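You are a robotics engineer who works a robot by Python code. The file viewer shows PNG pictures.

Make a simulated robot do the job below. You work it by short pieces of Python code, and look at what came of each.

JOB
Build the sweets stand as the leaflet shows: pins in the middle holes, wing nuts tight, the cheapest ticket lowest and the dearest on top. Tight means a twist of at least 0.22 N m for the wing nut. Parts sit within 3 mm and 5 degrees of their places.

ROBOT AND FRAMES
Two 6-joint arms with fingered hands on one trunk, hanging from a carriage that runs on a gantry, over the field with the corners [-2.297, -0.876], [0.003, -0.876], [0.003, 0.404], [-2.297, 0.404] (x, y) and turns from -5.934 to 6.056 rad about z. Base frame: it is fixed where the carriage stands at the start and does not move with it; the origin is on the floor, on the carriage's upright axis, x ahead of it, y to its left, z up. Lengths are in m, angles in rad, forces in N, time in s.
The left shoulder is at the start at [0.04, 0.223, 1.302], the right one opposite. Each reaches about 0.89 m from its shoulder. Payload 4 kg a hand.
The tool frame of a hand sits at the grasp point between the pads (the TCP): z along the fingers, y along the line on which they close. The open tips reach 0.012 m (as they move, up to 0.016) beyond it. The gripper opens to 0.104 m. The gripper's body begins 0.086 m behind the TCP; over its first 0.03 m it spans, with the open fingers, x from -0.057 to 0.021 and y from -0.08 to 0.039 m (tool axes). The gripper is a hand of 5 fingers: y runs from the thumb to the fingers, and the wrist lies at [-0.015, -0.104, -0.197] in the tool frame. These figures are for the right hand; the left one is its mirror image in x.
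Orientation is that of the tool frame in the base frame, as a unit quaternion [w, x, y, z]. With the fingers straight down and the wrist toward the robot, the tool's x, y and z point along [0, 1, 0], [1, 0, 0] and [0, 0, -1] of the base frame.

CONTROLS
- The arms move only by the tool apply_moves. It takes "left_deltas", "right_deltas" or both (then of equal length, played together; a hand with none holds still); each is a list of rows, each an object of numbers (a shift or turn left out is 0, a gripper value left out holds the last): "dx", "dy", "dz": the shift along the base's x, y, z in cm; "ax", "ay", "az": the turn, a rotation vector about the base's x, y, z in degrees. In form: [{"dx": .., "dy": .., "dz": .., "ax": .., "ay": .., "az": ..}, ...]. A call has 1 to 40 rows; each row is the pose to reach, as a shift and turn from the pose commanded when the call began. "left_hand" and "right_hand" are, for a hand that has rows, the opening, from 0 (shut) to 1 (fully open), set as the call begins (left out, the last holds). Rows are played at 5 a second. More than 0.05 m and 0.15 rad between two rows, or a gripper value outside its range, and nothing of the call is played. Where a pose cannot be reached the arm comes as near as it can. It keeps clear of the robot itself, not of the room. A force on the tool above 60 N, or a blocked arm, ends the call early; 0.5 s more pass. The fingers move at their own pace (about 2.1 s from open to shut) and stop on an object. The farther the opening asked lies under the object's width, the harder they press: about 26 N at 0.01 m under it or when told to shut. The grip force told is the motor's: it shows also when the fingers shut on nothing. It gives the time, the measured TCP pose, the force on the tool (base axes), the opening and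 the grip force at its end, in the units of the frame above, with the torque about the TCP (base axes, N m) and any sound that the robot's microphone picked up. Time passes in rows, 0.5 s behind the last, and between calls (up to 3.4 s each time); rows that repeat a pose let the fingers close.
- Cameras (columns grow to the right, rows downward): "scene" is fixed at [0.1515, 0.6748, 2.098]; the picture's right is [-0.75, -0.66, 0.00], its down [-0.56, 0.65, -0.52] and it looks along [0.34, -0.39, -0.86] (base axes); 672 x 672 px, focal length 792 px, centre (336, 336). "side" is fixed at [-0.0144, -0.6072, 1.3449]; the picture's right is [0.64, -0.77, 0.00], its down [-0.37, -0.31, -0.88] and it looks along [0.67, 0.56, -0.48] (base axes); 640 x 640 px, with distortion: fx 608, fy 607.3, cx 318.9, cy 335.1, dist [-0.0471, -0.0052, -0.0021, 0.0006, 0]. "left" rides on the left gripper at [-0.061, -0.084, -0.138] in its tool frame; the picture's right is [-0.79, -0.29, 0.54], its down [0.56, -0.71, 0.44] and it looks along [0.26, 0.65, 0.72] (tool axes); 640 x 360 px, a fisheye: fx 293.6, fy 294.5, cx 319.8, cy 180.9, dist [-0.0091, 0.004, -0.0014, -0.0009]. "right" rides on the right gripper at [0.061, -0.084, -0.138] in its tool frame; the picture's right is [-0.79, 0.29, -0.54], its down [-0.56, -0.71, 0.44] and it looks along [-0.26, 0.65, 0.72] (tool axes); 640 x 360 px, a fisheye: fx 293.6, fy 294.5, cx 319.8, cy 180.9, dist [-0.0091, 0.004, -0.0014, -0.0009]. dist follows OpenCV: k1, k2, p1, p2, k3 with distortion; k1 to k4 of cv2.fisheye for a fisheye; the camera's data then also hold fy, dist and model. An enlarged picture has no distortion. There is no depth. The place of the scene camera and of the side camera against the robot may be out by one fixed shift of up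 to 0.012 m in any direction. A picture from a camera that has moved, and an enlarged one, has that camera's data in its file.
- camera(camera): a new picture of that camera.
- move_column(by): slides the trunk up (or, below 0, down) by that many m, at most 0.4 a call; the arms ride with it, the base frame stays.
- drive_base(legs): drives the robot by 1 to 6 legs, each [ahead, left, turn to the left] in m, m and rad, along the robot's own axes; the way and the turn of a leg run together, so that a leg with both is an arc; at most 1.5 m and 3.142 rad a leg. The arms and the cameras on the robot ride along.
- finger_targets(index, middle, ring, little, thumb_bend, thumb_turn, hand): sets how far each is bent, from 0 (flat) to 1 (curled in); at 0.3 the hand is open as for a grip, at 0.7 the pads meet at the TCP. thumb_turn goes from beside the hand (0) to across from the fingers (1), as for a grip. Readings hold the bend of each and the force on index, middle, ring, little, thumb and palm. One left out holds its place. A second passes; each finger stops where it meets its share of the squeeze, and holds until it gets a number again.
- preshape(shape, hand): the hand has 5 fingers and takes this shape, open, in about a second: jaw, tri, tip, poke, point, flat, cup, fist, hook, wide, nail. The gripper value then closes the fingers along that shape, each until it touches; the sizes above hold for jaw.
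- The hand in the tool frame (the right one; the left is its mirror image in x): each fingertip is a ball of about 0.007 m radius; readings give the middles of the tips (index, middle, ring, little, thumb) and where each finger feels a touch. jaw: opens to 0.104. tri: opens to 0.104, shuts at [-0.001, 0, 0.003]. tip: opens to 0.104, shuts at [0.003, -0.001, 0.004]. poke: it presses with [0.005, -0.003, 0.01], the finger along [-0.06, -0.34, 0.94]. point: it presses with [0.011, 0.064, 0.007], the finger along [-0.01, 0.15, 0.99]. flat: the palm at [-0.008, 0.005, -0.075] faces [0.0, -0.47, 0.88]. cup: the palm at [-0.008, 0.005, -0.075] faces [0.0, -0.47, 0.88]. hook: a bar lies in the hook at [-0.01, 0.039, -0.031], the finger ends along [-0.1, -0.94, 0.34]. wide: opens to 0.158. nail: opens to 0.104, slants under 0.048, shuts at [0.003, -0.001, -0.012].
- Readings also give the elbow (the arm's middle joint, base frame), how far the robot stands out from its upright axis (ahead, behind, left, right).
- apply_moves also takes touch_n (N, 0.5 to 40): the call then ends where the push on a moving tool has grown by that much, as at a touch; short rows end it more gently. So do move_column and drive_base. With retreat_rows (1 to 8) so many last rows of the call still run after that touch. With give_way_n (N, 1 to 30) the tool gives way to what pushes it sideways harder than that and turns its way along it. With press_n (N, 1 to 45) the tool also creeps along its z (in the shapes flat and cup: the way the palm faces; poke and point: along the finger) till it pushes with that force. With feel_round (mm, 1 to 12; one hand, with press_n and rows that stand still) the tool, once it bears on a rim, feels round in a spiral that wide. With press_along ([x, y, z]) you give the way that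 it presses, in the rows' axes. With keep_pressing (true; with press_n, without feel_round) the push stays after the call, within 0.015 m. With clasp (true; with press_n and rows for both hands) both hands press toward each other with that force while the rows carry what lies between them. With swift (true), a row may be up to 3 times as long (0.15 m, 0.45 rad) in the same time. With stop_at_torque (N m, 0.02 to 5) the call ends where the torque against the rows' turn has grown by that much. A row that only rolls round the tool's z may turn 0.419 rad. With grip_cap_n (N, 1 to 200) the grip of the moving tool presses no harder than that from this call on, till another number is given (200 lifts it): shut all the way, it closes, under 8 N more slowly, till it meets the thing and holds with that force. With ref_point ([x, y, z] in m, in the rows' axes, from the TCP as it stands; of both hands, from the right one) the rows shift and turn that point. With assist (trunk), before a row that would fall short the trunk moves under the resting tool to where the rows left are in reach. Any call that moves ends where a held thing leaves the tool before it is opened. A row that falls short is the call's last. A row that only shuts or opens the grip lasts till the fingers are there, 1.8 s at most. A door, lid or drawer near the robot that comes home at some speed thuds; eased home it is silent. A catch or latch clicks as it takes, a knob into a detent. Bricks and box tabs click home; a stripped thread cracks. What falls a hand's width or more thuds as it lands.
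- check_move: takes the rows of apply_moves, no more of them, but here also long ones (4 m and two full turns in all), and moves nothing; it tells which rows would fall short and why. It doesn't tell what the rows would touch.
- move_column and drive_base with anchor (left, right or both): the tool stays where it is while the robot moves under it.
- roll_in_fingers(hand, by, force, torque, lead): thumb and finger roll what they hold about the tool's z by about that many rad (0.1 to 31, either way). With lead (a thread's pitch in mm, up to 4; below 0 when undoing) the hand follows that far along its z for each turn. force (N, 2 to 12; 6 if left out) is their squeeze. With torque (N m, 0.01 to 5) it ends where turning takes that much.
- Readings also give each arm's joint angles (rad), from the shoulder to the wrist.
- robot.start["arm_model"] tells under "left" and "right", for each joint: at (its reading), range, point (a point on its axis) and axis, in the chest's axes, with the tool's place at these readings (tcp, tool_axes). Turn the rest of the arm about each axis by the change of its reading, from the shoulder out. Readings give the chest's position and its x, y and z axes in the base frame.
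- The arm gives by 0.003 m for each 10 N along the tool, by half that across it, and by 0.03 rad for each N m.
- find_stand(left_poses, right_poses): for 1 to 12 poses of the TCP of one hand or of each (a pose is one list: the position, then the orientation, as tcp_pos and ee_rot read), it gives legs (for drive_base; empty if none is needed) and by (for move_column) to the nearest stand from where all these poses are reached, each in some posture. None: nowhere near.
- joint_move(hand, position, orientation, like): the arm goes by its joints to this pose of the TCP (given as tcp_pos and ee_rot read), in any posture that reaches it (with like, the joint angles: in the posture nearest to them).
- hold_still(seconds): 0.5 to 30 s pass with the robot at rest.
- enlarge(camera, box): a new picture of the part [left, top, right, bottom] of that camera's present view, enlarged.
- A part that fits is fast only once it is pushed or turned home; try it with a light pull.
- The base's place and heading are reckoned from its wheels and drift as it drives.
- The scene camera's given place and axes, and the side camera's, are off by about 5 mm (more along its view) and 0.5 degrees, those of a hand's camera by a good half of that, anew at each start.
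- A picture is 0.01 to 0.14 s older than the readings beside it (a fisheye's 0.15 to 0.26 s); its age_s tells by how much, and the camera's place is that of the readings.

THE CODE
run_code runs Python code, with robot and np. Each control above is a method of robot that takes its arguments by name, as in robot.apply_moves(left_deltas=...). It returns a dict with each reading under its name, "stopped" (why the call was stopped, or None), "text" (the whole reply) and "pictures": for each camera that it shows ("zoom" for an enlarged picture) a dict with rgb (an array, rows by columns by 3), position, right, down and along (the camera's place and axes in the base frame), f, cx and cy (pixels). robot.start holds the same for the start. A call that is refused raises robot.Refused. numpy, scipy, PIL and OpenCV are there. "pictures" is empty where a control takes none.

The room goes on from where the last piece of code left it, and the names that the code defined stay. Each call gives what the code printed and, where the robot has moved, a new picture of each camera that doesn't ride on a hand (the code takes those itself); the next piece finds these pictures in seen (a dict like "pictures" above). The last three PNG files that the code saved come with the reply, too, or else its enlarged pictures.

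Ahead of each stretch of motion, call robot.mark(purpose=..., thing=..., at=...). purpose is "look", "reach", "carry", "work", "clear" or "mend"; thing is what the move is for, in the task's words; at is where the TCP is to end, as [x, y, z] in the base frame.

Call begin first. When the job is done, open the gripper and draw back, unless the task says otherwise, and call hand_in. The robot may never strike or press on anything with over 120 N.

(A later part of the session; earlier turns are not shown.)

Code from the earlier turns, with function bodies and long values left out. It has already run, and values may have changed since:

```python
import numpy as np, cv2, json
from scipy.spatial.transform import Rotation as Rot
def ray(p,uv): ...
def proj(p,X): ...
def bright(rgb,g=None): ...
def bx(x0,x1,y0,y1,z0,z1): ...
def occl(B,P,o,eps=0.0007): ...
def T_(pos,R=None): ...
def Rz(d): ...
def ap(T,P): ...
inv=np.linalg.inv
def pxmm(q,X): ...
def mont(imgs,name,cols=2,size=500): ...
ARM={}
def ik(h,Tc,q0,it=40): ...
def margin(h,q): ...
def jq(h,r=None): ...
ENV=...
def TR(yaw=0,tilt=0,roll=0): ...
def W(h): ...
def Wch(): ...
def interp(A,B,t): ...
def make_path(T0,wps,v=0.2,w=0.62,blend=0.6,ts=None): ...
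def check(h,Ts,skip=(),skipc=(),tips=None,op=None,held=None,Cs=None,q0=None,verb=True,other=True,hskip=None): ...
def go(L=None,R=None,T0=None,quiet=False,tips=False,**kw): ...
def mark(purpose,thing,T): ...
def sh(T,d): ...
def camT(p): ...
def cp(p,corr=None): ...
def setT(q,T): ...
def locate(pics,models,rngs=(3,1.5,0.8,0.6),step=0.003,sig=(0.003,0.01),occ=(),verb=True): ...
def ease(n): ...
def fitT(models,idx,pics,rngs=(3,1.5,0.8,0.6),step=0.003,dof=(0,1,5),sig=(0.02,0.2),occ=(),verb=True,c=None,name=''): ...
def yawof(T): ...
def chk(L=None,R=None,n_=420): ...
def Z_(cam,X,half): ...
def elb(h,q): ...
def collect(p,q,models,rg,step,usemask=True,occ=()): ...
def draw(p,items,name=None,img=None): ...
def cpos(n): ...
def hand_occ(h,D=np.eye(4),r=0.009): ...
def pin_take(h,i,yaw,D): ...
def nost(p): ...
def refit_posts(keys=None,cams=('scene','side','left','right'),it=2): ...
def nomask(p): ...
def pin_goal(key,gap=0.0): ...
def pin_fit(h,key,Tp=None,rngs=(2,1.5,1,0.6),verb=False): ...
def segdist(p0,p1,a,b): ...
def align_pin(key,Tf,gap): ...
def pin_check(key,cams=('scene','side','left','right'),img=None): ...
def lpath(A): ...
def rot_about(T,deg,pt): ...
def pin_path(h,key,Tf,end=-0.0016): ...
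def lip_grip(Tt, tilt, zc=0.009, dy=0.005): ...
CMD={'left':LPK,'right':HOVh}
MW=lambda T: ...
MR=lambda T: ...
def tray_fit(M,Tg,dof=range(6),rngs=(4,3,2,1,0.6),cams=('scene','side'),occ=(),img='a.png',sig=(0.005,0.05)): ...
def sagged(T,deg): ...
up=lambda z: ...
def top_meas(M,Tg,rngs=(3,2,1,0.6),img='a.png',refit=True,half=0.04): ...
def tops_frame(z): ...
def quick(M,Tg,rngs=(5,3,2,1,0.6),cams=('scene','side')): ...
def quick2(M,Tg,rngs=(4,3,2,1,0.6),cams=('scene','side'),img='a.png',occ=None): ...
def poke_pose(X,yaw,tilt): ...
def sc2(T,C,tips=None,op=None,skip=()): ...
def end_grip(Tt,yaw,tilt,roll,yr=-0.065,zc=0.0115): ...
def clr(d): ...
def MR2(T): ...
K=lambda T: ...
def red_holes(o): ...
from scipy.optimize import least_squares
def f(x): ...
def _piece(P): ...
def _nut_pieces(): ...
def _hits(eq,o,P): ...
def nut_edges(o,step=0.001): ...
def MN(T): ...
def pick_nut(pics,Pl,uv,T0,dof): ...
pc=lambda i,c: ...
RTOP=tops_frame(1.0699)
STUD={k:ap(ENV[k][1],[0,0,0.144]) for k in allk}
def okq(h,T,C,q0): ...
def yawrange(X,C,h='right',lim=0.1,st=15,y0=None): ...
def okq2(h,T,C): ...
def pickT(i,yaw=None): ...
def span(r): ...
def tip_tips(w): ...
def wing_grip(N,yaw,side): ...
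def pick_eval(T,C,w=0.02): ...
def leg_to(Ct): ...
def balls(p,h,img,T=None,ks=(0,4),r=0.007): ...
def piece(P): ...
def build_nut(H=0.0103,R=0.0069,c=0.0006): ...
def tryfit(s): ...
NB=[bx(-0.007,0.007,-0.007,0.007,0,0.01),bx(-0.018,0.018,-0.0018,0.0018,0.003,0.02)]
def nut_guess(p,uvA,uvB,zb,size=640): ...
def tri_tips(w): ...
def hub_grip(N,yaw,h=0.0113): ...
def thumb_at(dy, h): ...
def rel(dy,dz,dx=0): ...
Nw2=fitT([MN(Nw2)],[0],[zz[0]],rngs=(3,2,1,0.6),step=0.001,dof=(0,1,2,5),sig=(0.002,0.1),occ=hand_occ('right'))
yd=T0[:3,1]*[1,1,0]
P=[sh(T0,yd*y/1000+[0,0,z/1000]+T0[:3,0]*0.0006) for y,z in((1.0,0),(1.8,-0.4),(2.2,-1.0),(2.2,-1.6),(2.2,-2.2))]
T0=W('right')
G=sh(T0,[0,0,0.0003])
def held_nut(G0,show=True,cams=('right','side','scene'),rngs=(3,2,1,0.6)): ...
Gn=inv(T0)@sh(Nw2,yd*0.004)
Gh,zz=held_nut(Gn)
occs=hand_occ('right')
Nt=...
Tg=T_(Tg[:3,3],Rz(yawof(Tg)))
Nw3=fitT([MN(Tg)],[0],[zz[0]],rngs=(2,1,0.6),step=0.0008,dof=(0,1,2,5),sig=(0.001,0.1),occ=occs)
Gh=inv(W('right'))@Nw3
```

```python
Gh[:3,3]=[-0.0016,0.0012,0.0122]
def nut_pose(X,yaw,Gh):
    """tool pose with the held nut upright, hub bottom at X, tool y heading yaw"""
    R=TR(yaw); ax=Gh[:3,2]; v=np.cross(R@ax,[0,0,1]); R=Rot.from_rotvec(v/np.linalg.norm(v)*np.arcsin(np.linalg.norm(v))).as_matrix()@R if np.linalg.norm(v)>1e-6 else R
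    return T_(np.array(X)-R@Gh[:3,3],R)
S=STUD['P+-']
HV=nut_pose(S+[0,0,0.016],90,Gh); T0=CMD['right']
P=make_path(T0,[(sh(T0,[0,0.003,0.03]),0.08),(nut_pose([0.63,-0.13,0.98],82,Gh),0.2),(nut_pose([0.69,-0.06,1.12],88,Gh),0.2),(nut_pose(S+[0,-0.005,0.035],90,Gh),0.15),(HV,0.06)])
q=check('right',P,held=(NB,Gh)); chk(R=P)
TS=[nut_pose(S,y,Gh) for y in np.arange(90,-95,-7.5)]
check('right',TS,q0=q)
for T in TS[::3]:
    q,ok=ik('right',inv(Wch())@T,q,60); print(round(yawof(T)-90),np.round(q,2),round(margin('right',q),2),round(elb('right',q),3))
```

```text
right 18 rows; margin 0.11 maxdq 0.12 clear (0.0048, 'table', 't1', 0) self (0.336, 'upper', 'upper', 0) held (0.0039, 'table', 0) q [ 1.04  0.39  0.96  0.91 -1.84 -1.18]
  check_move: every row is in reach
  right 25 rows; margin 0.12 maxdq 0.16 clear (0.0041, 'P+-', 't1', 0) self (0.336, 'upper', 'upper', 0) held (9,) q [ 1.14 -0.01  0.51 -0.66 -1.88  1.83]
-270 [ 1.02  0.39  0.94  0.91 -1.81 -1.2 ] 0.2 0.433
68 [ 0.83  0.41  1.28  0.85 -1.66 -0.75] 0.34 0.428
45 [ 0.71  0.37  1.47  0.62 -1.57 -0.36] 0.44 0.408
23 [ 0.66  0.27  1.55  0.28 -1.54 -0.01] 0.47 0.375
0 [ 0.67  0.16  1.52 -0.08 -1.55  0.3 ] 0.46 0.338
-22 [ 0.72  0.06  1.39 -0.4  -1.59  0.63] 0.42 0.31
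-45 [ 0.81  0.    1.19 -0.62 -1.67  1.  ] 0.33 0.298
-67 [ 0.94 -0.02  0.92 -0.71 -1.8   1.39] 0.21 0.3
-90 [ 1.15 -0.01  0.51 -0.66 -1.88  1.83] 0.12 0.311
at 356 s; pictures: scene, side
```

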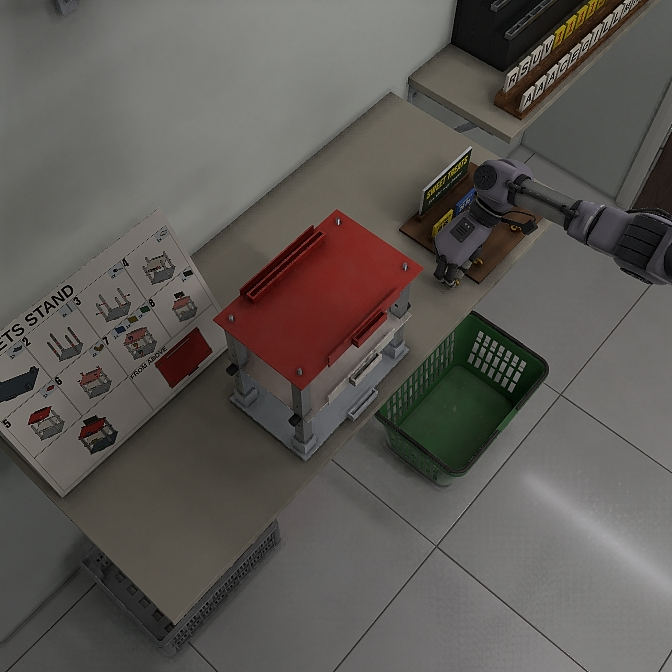

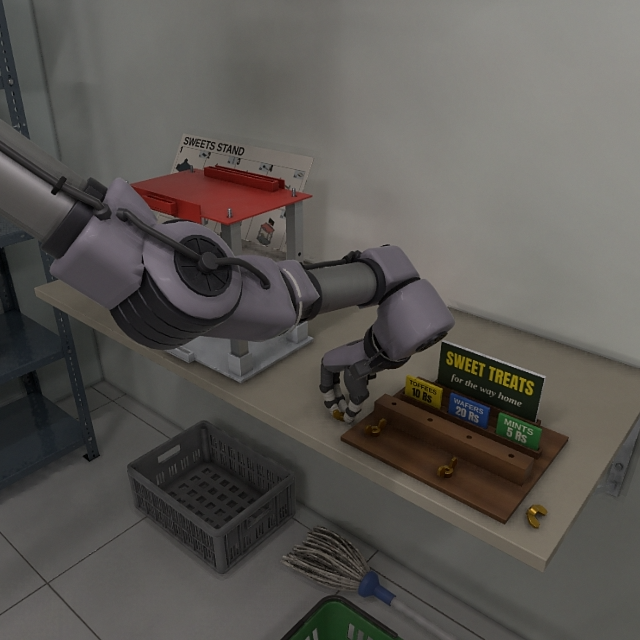

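```python
mark('carry','wing nut',nut_pose(S,90,Gh))
go(R=P,T0=CMD,tips=True); CMD['right']=P[-1]
zz=[Z_(c,S+[0,0,0.015],0.03) for c in('right','side','scene')]; zz=[nomask(z) for z in zz]
mont([bright(z['rgb']) for z in zz],'z1.png',3,640)
```

```text
t 359.8 stopped: None
  right [0.6944 0.0344 1.1103] F [1.3, -0.1, 0.4] M [0.03, 0.0, -0.03] w 0.0063 grip 7.3 tri ff [0.9, 1.1, 0.0, 0.1, 2.2, 0.0]
   tips [[0.0051, 0.0093, 0.0032], [-0.0098, 0.0067, 0.0034], [-0.0263, -0.0055, -0.0661], [-0.0427, -0.007, -0.0707], [0.0007, -0.0064, 0.0013]] bend [0.7, 0.7, 1.0, 1.0, 0.68, 1.0]
   right_touch: [[0.0056, 0.0049, 0.0061], [-0.0053, 0.0036, 0.01], -, -, [-0.0024, -0.0065, 0.009]] | right joints allow a turn about the tool's z of: [3.316, -0.175]
at 360 s; pictures: scene, side, z1.png
```

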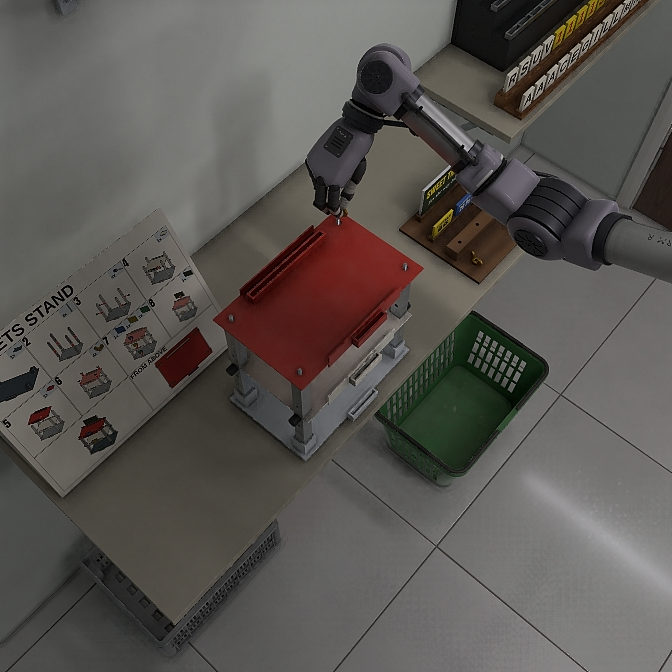

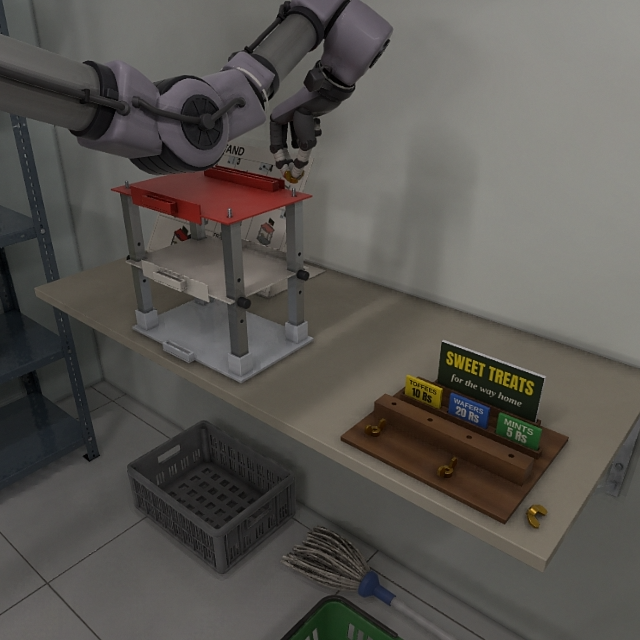

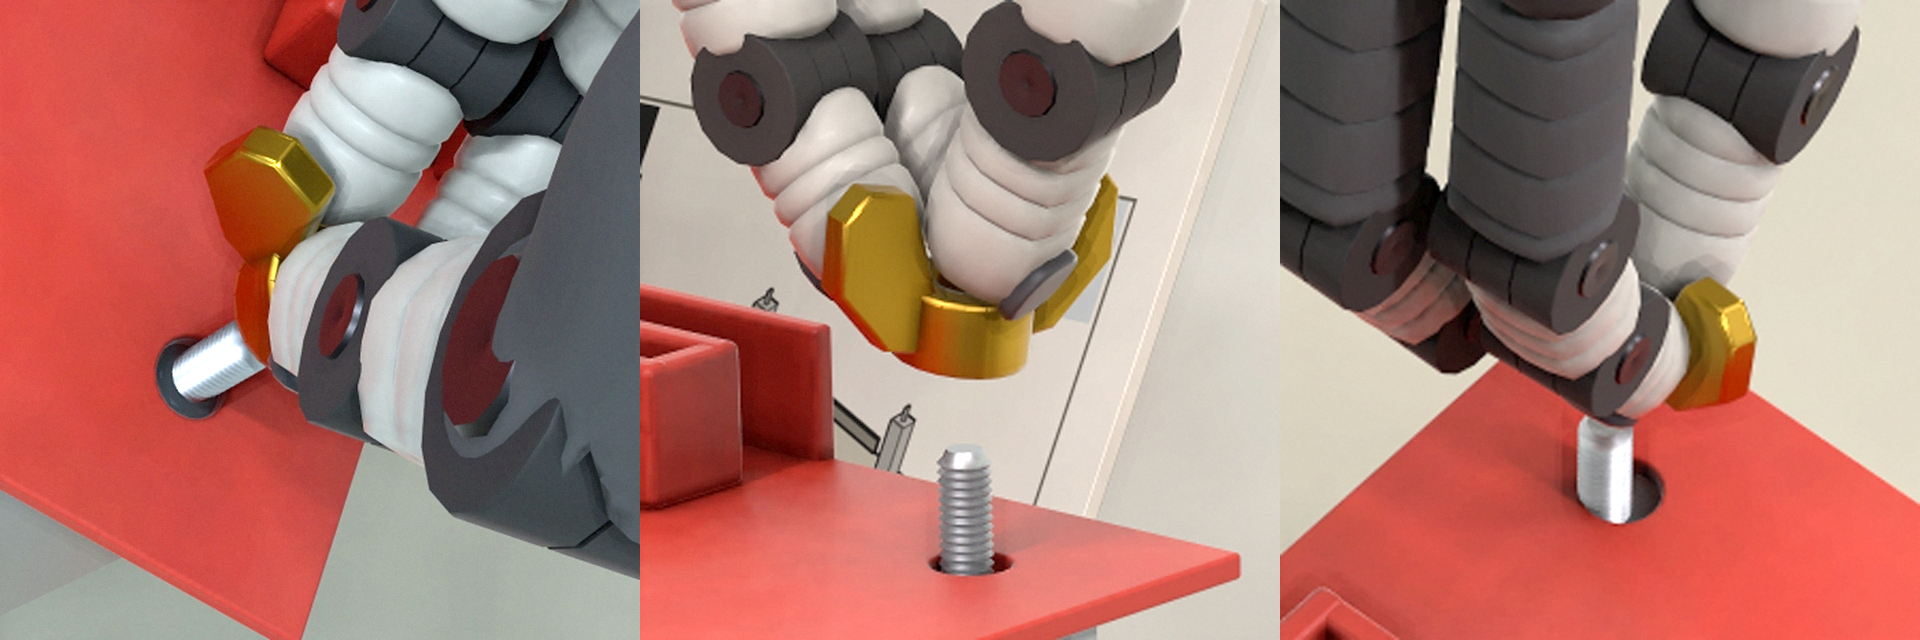

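```python
def shifted(p,X,uv,size=640):
    """copy of the picture with its camera shifted so that X falls on uv"""
    q=cp(p); k=p['rgb'].shape[0]/size; o,d=ray(q,np.array(uv)*k); X=np.array(X); Y=o+d*((X-o)@d)/(d@d)
    p=dict(p); T=camT(q); T[:3,3]+=X-Y; p['Tw']=T; return p,X-Y
Hc=np.r_[S[:2],1.070]
pp=[shifted(z,Hc,uv) for z,uv in zip(zz,((192,378),(331,562),(342,492)))]; print([np.round(d*1000,1) for p,d in pp]); dW=pp[0][1]; pp=[p for p,d in pp]
def res(x):
    f=lambda p,X:proj(cp(p),np.array(X))[0]*640/p['rgb'].shape[0]
    return np.r_[f(pp[0],[x[0],x[1],1.0675])-[192,384],f(pp[1],[x[0],x[1],x[2]])-[323,449],f(pp[1],[x[0],x[1],1.07])[0]-326,f(pp[2],[x[0],x[1],1.075])[0]-324.5]
s=least_squares(res,S); Sx=s.x; print('stud',Sx,np.round(s.fun,1))
Tg=sh(W('right')@sh(Gh,[0,0,0.007]),dW)
if Tg[0,0]<0: Tg=Tg@T_([0,0,0],Rz(180))
Tp=pick_nut([pp[1]],[np.array([[-0.0151,-0.0015,0.02],[-0.0093,-0.0015,0.02],[-0.0178,-0.0015,0.0175],[-0.0178,-0.0015,0.0094],[-0.0103,-0.0015,0.0024],[0,0,0]])],[np.array([[218,195],[270,197],[205,222],[203,305],[245,349],[321.5,361]])*700/640],Tg,(1,2,4,5))
Tn=fitT([MN(Tp)],[0],pp,rngs=(2.5,1.5,1,0.6),step=0.0007,dof=range(6),sig=(0.002,0.1),occ=hand_occ('right',D=T_(-dW),r=0.006)); print(Tg[:3,3],Tp[:3,3]); print(Tn)
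mont([draw(z,[MN(Tn)]) for z in pp],'z1.png',3,640)
d=Sx-Tn[:3,3]; print('to stud',np.round(d*1000,2))
dxy=np.clip(d[:2],-0.0022,0.0022); T0=CMD['right']; gap=float(np.clip(-d[2],0.007,0.012))
P=[sh(T0,[*(dxy*s_),-z_]) for s_,z_ in((0.5,0.002),(1,0.005),(1,gap-0.001),(1,gap),(1,gap+0.0008),(1,gap+0.0016),(1,gap+0.0024))]
r=go(R=P,T0=CMD,touch_n=1.2,tips=True)
z2=[nomask(Z_(c,S+[0,0,0.008],0.03)) for c in('right','side','scene')]
mont([bright(z['rgb']) for z in z2],'z2.png',3,640)
```

```text
[array([0.6, 0.3, 0.4]), array([-0.5,  0.4, -0.2]), array([1.9, 1. , 0.4])]
stud [0.6985 0.0373 1.0819] [ 1.3 -5.7  2.9 -0.1  2.1  2.3]
  fit  d mm [-0.24  0.99  0.74] deg [10.08 -0.4  -4.04] n [36, 36, 18] med 0.11 in 0.96
[0.6967 0.0366 1.0916] [0.6967 0.0364 1.0916]
[[ 0.9799  0.1977  0.027   0.6965]
 [-0.1896  0.9648 -0.1825  0.0374]
 [-0.0621  0.1737  0.9828  1.0924]
 [ 0.      0.      0.      1.    ]]
to stud [  1.99  -0.1  -10.44]
t 361.4 stopped: None
  right [0.6978 0.0337 1.0981] F [-0.1, -0.3, 0.1] M [-0.01, -0.01, 0.04] w 0.0063 grip 7.4 tri ff [1.1, 1.1, 0.1, 0.1, 2.3, 0.1]
   tips [[0.0051, 0.0093, 0.0032], [-0.0098, 0.0067, 0.0034], [-0.0263, -0.0055, -0.0661], [-0.0427, -0.007, -0.0707], [0.0007, -0.0064, 0.0013]] bend [0.7, 0.7, 1.0, 1.0, 0.68, 1.0]
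   right_touch: [[0.0053, 0.0056, 0.0059], [-0.0058, 0.0036, 0.0101], -, -, [-0.0022, -0.0069, 0.0091]] | right joints allow a turn about the tool's z of: [3.316, -0.175]
at 361 s; pictures: scene, side, z1.png, z2.png
```

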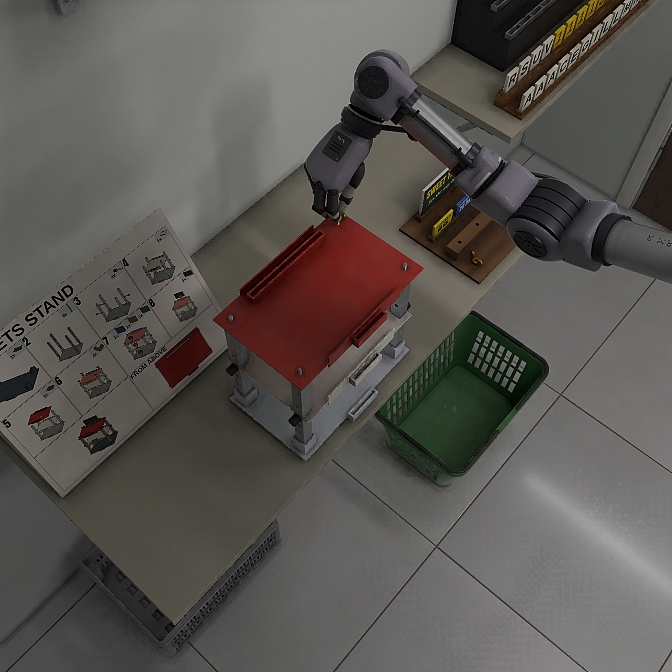

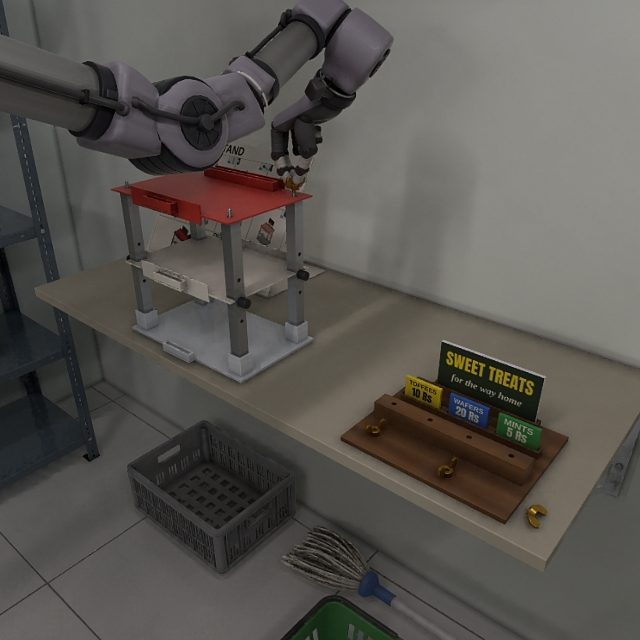

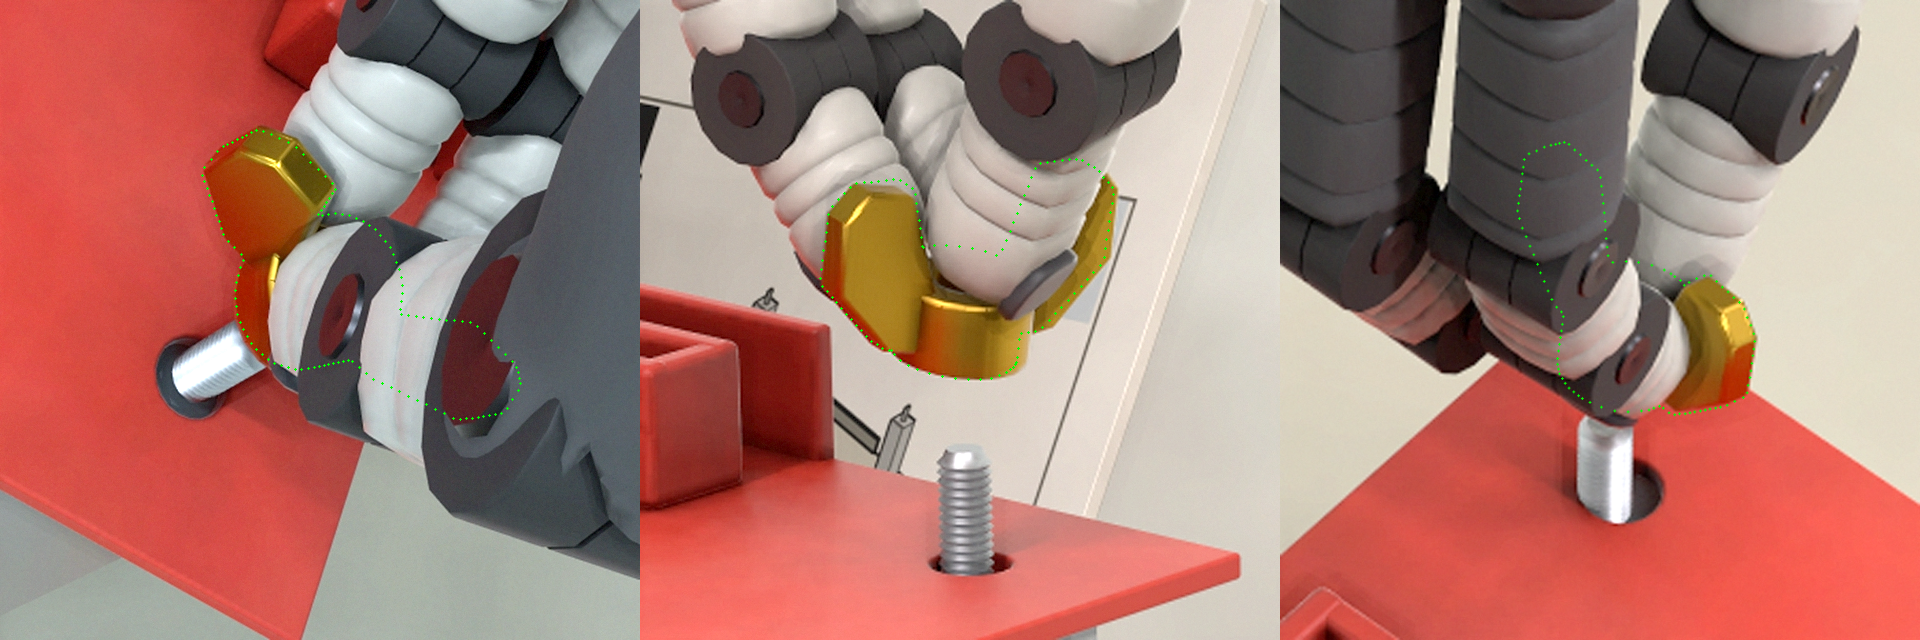

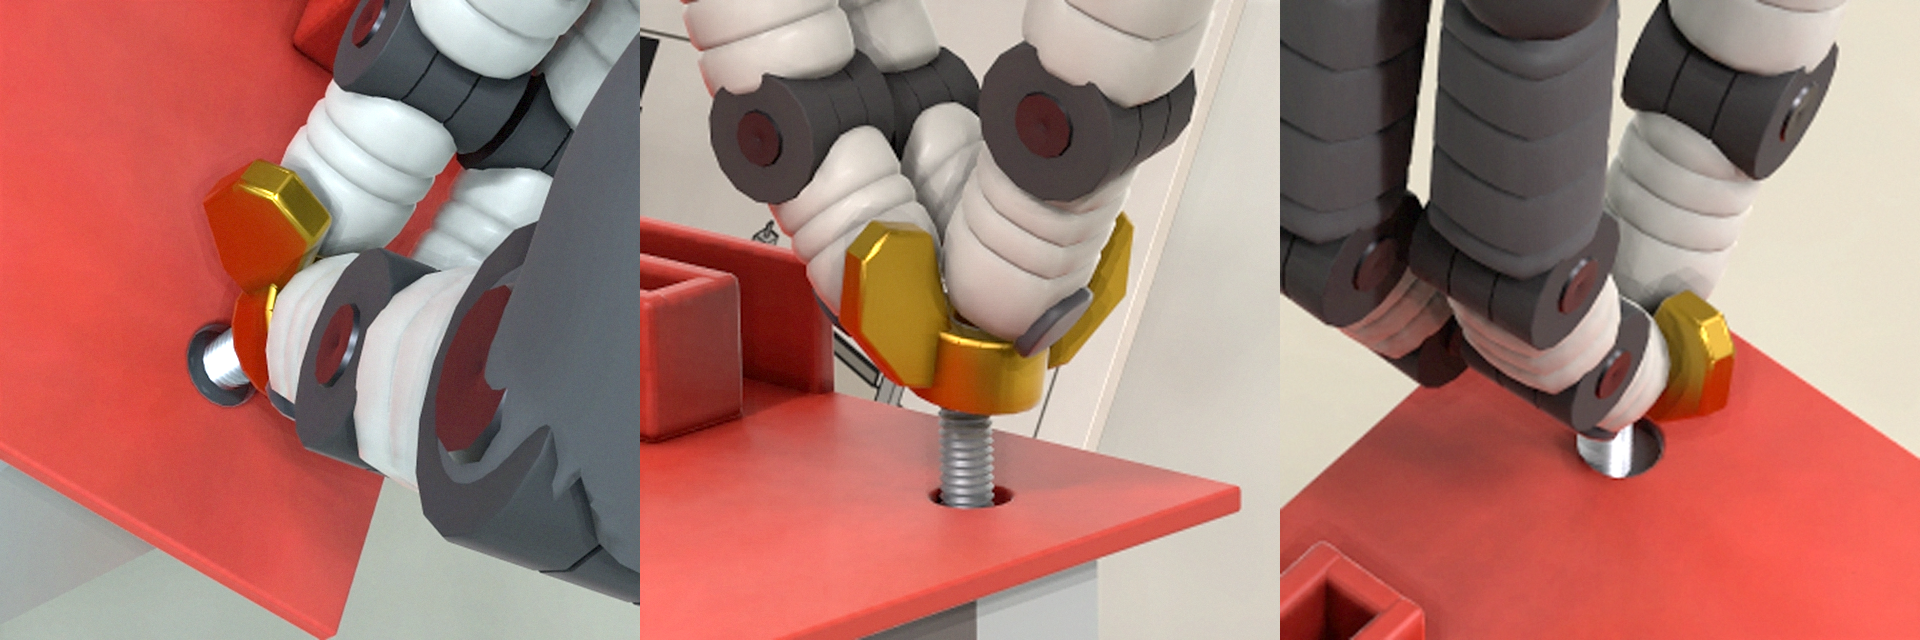

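```python
def stud_edges(o):
    d=o[:2]/np.linalg.norm(o[:2]); n=np.array([-d[1],d[0]]); zs=np.arange(-0.0105,-0.002,0.0007)
    P=np.array([[s*0.00285*n[0],s*0.00285*n[1],z] for s in(1,-1) for z in zs]); return P,np.tile([0,0,1.],(len(P),1))
def MS(X): return ([bx(-1e-4,1e-4,-1e-4,1e-4,-0.006,-0.0058)],T_(X),None,stud_edges,False)
def nut_occ(T): return ([bx(-0.006,0.006,-0.006,0.006,0,0.0099),bx(-0.017,0.017,-0.0016,0.0016,0.006,0.019)],T)
RT=RTOP.copy()
def meas(k,Tn=None,cams=('right','side','scene'),dof=range(6),rngs=(2,1.2,0.6),img='z1.png',fit_stud=True,sig=(0.002,0.1),h='right',half=0.03):
    """locate the cameras on the red top near stud k; fit stud and nut. Returns nut, stud, dW (true - W), pics"""
    S=STUD[k]; pics=[]; dW=np.zeros(3)
    occ=hand_occ(h)+([nut_occ(Tn)] if Tn is not None else [])
    for c in cams:
        z=Z_(c,S+[0,0,0.004],half); zb=Z_(c,S+[0,0,-0.005],0.06)
        if z is None: continue
        if c in ARM: nomask(z); nomask(zb)
        T0=camT(cp(z)); T=locate([z,zb],[MR2(RT)],rngs=(3,2,1,0.6),step=0.0015,sig=(0.002,0.002 if c in ARM else 0.0003),occ=occ,verb=False)
        if c==h: dW=ap(T@inv(T0),S)-S
        pics.append(nomask(z))
    if fit_stud: S=fitT([MS(S)],[0],pics,rngs=(2,1,0.6),dof=(0,1),sig=(0.001,0.1),occ=occ,name='stud')[:3,3]
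    if Tn is not None: Tn=fitT([MN(Tn)],[0],pics,rngs=rngs,step=0.0007,dof=dof,sig=sig,occ=hand_occ(h,D=T_(-dW),r=0.006),name='nut')
    print('  dW',np.round(dW*1000,1),'stud',S, '' if Tn is None else 'nut-stud %s axis %s yaw %.1f'%(np.round((Tn[:3,3]-S)*1000,2),np.round(Tn[:3,2],3),yawof(Tn)))
    if img: mont([draw(z,[MR2(RT),MS(S)]+([MN(Tn)] if Tn is not None else [])) for z in pics],img,3,640)
    return Tn,S,dW,pics
CMD['right']=P[-1]
Tn2,S2,dW,pics=meas('P+-',sh(Tn,[0.0022,-0.0003,-0.0122]))
```

```text
fit stud d mm [-0.31  0.4   0.  ] deg [0. 0. 0.] n [0, 17, 0] med 0.04 in 0.95
  fit nut d mm [-0.06  0.86  0.76] deg [ 4.15  0.85 -2.89] n [22, 37, 17] med 0.12 in 0.98
  dW [-2.2 -1.5  5.7] stud [0.6971 0.0363 1.0816] nut-stud [ 1.51  1.62 -0.63] axis [ 0.03  -0.255  0.967] yaw -13.5
at 361 s; pictures: z1.png
```

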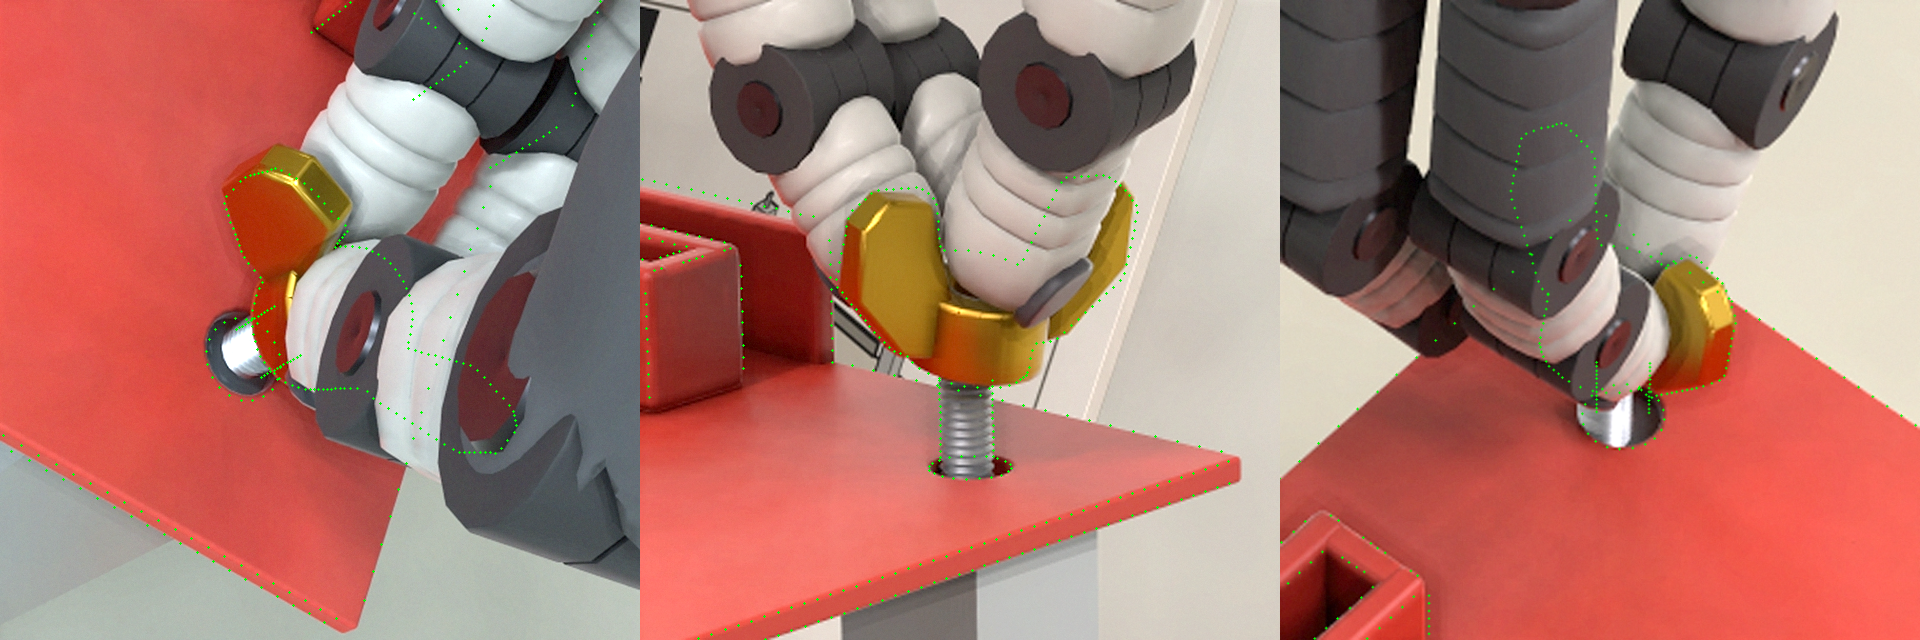

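```python
def hole_edges(o):
    t=np.linspace(0,2*np.pi,48,endpoint=False); return np.c_[0.0045*np.cos(t),0.0045*np.sin(t),0*t],np.c_[-np.sin(t),np.cos(t),0*t]
def MH(X): return ([bx(-1e-4,1e-4,-1e-4,1e-4,-0.0022,-0.002)],T_(X),None,hole_edges,False)
HOLE={k:np.r_[STUD[k][:2],1.070] for k in STUD}
def shift_fit(p,models,occ=(),rngs=(2.5,1.5,0.8,0.5),x0=(0,0)):
    p=dict(p); p.pop('Tw',None); T0=camT(cp(p)); x=np.array(x0,float)
    def TT(x): T=T0.copy(); T[:3,3]+=T0[:3,:2]@x; return T
    for rg in rngs:
        D=collect(p,setT(p,TT(x)),models,rg,0.001,occ=occ)
        if not D: break
        f=lambda x:np.concatenate([((proj(setT(p,TT(x)),ap(models[mi][1],P))-e)*n).sum(1)/k/0.15 for mi,P,e,n,k in D]+[x/0.003])
        x=least_squares(f,x,loss='cauchy',f_scale=max(1,rg*2),x_scale=0.001).x
    p['Tw']=TT(x); return p,T0[:3,:2]@x,sum(len(d[1]) for d in D)
def meas(k,Tn=None,cams=('right','side','scene'),dof=range(6),rngs=(2,1.2,0.6),img='z1.png',sig=(0.002,0.1),h='right',half=0.03,up=0.004,hocc=True):
    S=STUD[k]; pics=[]; dW=np.zeros(3); so=([bx(-0.0025,0.0025,-0.0025,0.0025,-0.013,0)],T_(S))
    for c in cams:
        z=Z_(c,S+[0,0,up],half)
        if z is None: continue
        z,d,n=shift_fit(nomask(z),[MH(HOLE[k])],occ=[so]+([nut_occ(Tn)] if Tn is not None else [])); print('   ',c,np.round(d*1000,1),n,end='')
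        if c==h: dW=d
        pics.append(z)
    print()
    if Tn is not None:
        Tn=fitT([MN(Tn)],[0],pics,rngs=rngs,step=0.0007,dof=dof,sig=sig,occ=hand_occ(h,D=T_(-dW),r=0.006) if hocc else (),name='nut')
        print('  nut-stud %s axis %s yaw %.1f'%(np.round((Tn[:3,3]-S)*1000,2),np.round(Tn[:3,2],3),yawof(Tn)))
    if img: mont([draw(z,[MH(HOLE[k]),MS(S)]+([MN(Tn)] if Tn is not None else [])) for z in pics],img,len(pics),640)
    return Tn,dW,pics
STUD['P+-']=np.array([0.6985,0.0373,1.0819])
Tn2,dW,pics=meas('P+-',sh(Tn,[0.0022,-0.0003,-0.0122]))
```

```text
right [-1.7  0.2 -0.5] 17    side [-0.4  0.5 -0.1] 27    scene [ 0.1 -0.6  0.3] 10
  fit nut d mm [-1.73 -1.54  1.3 ] deg [ 0.13 -0.31 -2.4 ] n [32, 39, 25] med 0.14 in 0.93
  nut-stud [-1.55 -1.78 -0.44] axis [ 0.014 -0.186  0.983] yaw -13.3
at 361 s; pictures: z1.png
```

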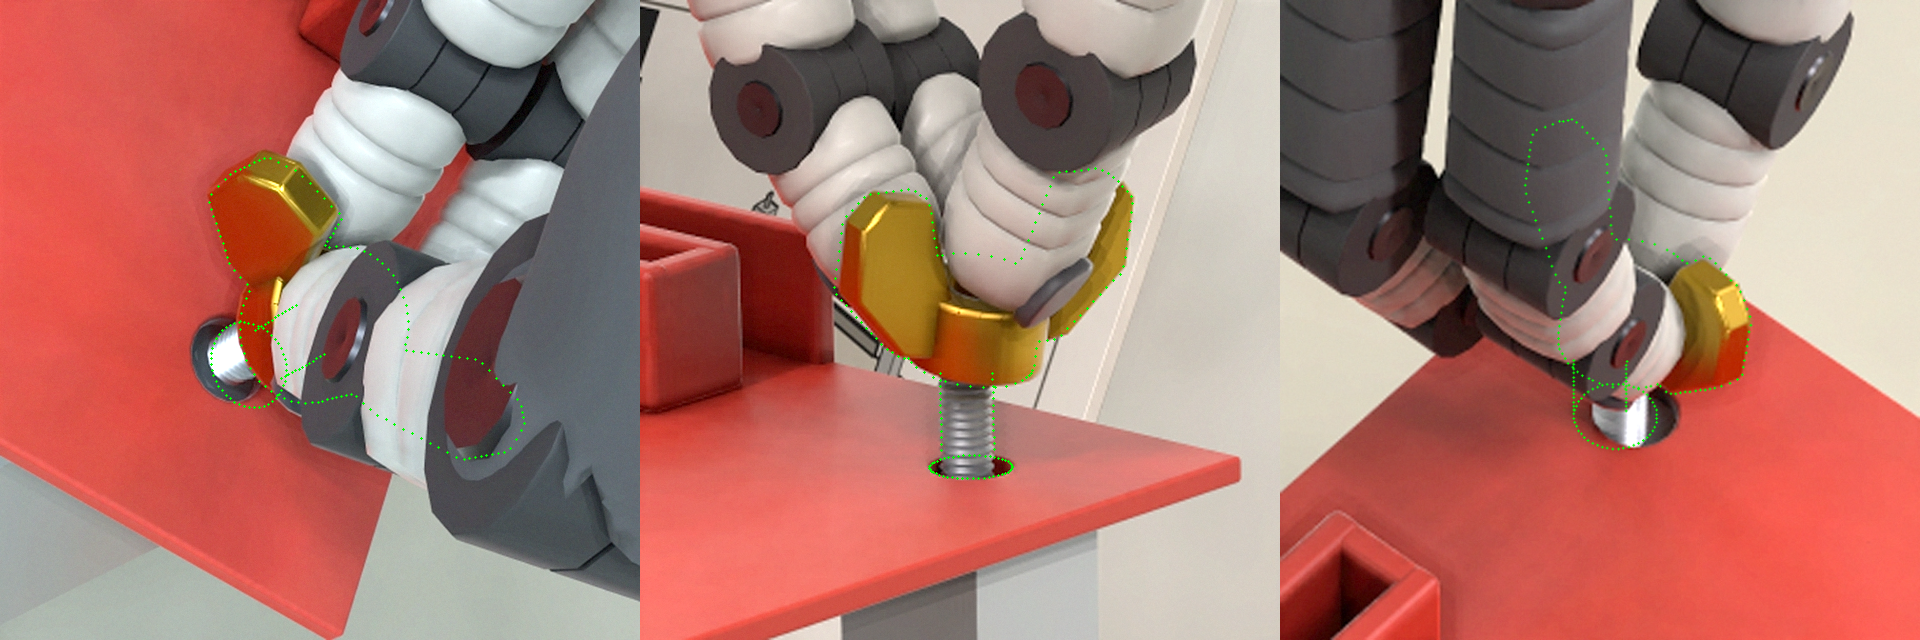

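```python
def redpic(p):
    f=p['rgb'].astype(float); r=(f[...,0]-f[...,1:].max(-1))/(f[...,0]+8); r=np.clip((r-0.1)/0.45,0,1)*np.clip(f[...,0]/np.percentile(f[...,0],50),0,1)
    q=dict(p); q['rgb']=np.repeat((cv2.GaussianBlur(r,(0,0),1.0)*255).astype(np.uint8)[...,None],3,-1)
    for k_ in [k_ for k_ in q if k_.startswith('_') and k_!='_m']: q.pop(k_)
    return q
def hole_shift(z,k,occ=()):
    """match a dark ellipse template to the non-red blob of the hole"""
    q=cp(z); g=redpic(z)['rgb'][...,0]/255.; t=np.linspace(0,2*np.pi,60,endpoint=False); u=np.c_[np.cos(t),np.sin(t),0*t]
    vis=np.ones(len(t),bool)
    for m in occ: Ti=inv(m[1]); vis&=~occl(np.array(m[0]),ap(Ti,HOLE[k]+0.005*u),ap(Ti,q['position']))
    a=proj(q,HOLE[k]+0.0041*u[vis]); b=proj(q,HOLE[k]+0.0049*u[vis]); kk=pxmm(q,HOLE[k]); best=(-9,0,0)
    from scipy.ndimage import map_coordinates as mc
    for du in np.arange(-4,4.01,0.125)*kk:
        for dv in np.arange(-4,4.01,0.125)*kk:
            s=(mc(g,[b[:,1]+dv,b[:,0]+du],order=1)-mc(g,[a[:,1]+dv,a[:,0]+du],order=1)).mean()
            if s>best[0]: best=(s,du,dv)
    uv=proj(q,HOLE[k])[0]+best[1:]; p,d=shifted(z,HOLE[k],uv,size=z['rgb'].shape[0]); return p,d,round(best[0],2)
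CSH={}
def meas(k,Tn=None,cams=('right','side','scene'),dof=range(6),rngs=(2,1.2,0.6),img='z1.png',sig=(0.002,0.1),h='right',half=0.03,up=0.004,hocc=True,redo=()):
    S=STUD[k]; pics=[]; dW=np.zeros(3); so=([bx(-0.003,0.003,-0.003,0.003,-0.013,0)],T_(S))
    for c in cams:
        z=Z_(c,S+[0,0,up],half)
        if z is None: continue
        nomask(z)
        if (c,k) in CSH and c not in redo: T=camT(cp(z)); T[:3,3]+=CSH[c,k]; z['Tw']=T
        else:
            z,d,n=hole_shift(z,k,occ=[so]+([nut_occ(Tn)] if Tn is not None else [])); print('   ',c,np.round(d*1000,1),n)
            if c==h: dW=d
            elif c not in ARM: CSH[c,k]=d
        pics.append(z)
    if Tn is not None:
        Tn=fitT([MN(Tn)],[0],pics,rngs=rngs,step=0.0007,dof=dof,sig=sig,occ=hand_occ(h,D=T_(-dW),r=0.006) if hocc else (),name='nut')
        print('  nut-stud %s axis %s yaw %.1f'%(np.round((Tn[:3,3]-S)*1000,2),np.round(Tn[:3,2],3),yawof(Tn)))
    if img: mont([draw(z,[MH(HOLE[k]),MS(S)]+([MN(Tn)] if Tn is not None else [])) for z in pics],img,len(pics),640)
    return Tn,dW,pics
CSH['side','P+-']=np.array([-0.0005,0.0004,-0.0002]); CSH['scene','P+-']=np.array([0.0019,0.001,0.0004])
Tn2,dW,pics=meas('P+-',sh(Tn,[0.0022,-0.0003,-0.0115]))
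```

```text
right [0.3 0.4 0.3] 0.87
  fit nut d mm [ 0.32 -0.63  0.1 ] deg [ 0.85 -0.52 -4.93] n [42, 35, 29] med 0.11 in 0.95
  nut-stud [ 0.51 -0.87 -0.94] axis [ 0.002 -0.198  0.98 ] yaw -15.8
at 361 s; pictures: z1.png
```

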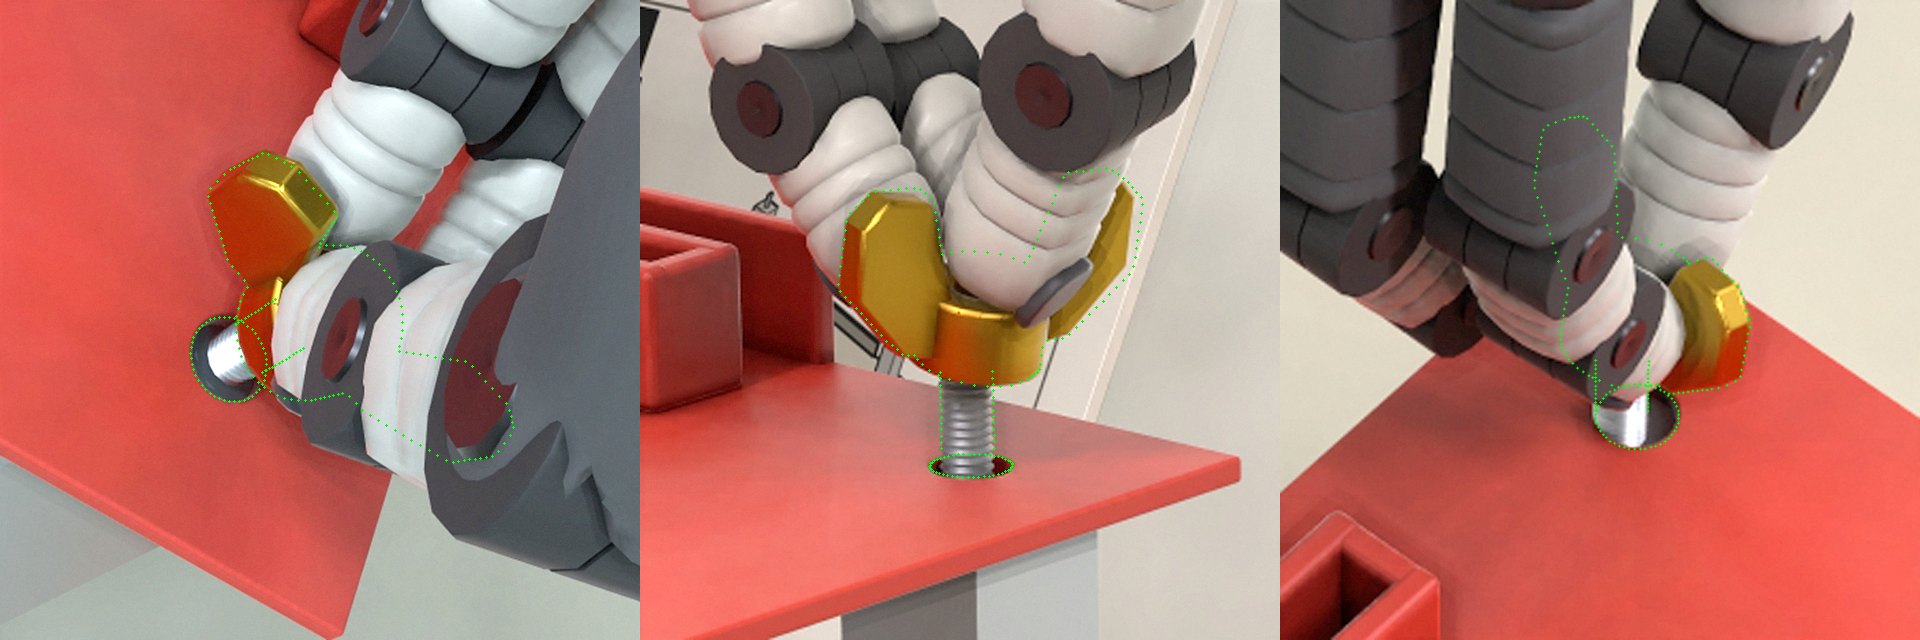

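```python
Tn2=Tn2@T_([0,0,0],Rz(2)); 
Gh=inv(W('right'))@sh(Tn2,-dW); print(Gh)
SW=STUD['P+-']-dW
for cz in(1.367,1.45,1.52,1.6):
    C=Wch().copy(); C[2,3]=cz; q=jq('right'); out=[]
    for y in list(np.arange(90,-121,-15)):
        q1,ok=ik('right',inv(C)@nut_pose(SW,y,Gh),q,60); out.append('%d:%.2f'%(y,min(margin('right',q1),(elb('right',q1)-0.165)*10) if ok else -1)); q=q1 if ok else q
    print(cz,' '.join(out))
```

```text
[[-0.9708 -0.2398 -0.0072 -0.0008]
 [-0.2355  0.9584 -0.1616  0.0017]
 [ 0.0456 -0.1552 -0.9868  0.0175]
 [ 0.      0.      0.      1.    ]]
1.367 90:0.15 75:0.20 60:0.25 45:0.29 30:0.31 15:0.32 0:0.32 -15:0.30 -30:0.27 -45:0.22 -60:0.17 -75:0.11 -90:0.06 -105:0.05 -120:-1.00
1.45 90:0.33 75:0.37 60:0.43 45:0.47 30:0.50 15:0.52 0:0.51 -15:0.49 -30:0.45 -45:0.39 -60:0.33 -75:0.28 -90:0.19 -105:-1.00 -120:-1.00
1.52 90:-1.00 75:0.40 60:0.57 45:0.65 30:0.62 15:0.58 0:0.55 -15:0.51 -30:0.48 -45:0.46 -60:0.37 -75:0.17 -90:-1.00 -105:-1.00 -120:-1.00
1.6 90:-1.00 75:-1.00 60:0.11 45:0.36 30:0.46 15:0.49 0:0.48 -15:0.42 -30:0.33 -45:0.17 -60:-0.19 -75:-1.00 -90:-1.00 -105:-1.00 -120:-1.00
at 361 s; pictures: none, as the robot has not moved
```

```python
T0=W('right'); Tl=nut_pose(SW+[0,0,-0.0005],88,Gh); N_=T0@Gh
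def nut_interp(Ta,Tb,s,G): return interp(Ta@G,Tb@G,s)@inv(G)
P=[nut_interp(T0,Tl,s,Gh) for s in ease(5)] if callable(ease) and False else [nut_interp(T0,Tl,s,Gh) for s in(0.15,0.4,0.65,0.88,1)]
P+=[sh(Tl,[0,0,-0.0005*i]) for i in range(1,9)]
check('right',P,skip=('P+-',)); chk(R=P)
mark('carry','wing nut',Tl)
r=go(R=P,T0={'right':T0},touch_n=1.5,tips=True)
Tn3,dW,pics=meas('P+-',sh(W('right')@Gh,dW))
```

```text
right 13 rows; margin 0.15 maxdq 0.07 clear (0.0131, 'red', 't0', 12) self (0.336, 'upper', 'upper', 0) held (9,) q [ 1.05  0.3   0.94  0.65 -1.85 -1.17]
  check_move: every row is in reach
t 364.4 stopped: None
  right [0.6946 0.0387 1.0939] F [0.8, 0.2, 0.1] M [-0.02, -0.02, 0.01] w 0.0063 grip 6.9 tri ff [0.9, 1.2, 0.0, 0.0, 2.3, 0.0]
   tips [[0.0051, 0.0093, 0.0032], [-0.0098, 0.0067, 0.0034], [-0.0263, -0.0055, -0.0661], [-0.0427, -0.007, -0.0707], [0.0007, -0.0064, 0.0013]] bend [0.7, 0.71, 1.0, 1.0, 0.68, 1.0]
   right_touch: [[0.006, 0.0038, 0.0054], [-0.0059, 0.0035, 0.0105], -, -, [-0.0017, -0.0068, 0.0094]] | right joints allow a turn about the tool's z of: [3.142, -0.175]
    right [ 1.5 -0.1  0.5] 0.68
  fit nut d mm [ 2.11 -0.46  0.66] deg [-0.76  0.15  0.67] n [35, 46, 30] med 0.09 in 0.93
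  nut-stud [-0.67  0.15 -4.6 ] axis [0.009 0.014 1.   ] yaw -14.8
at 364 s; pictures: scene, side, z1.png
```

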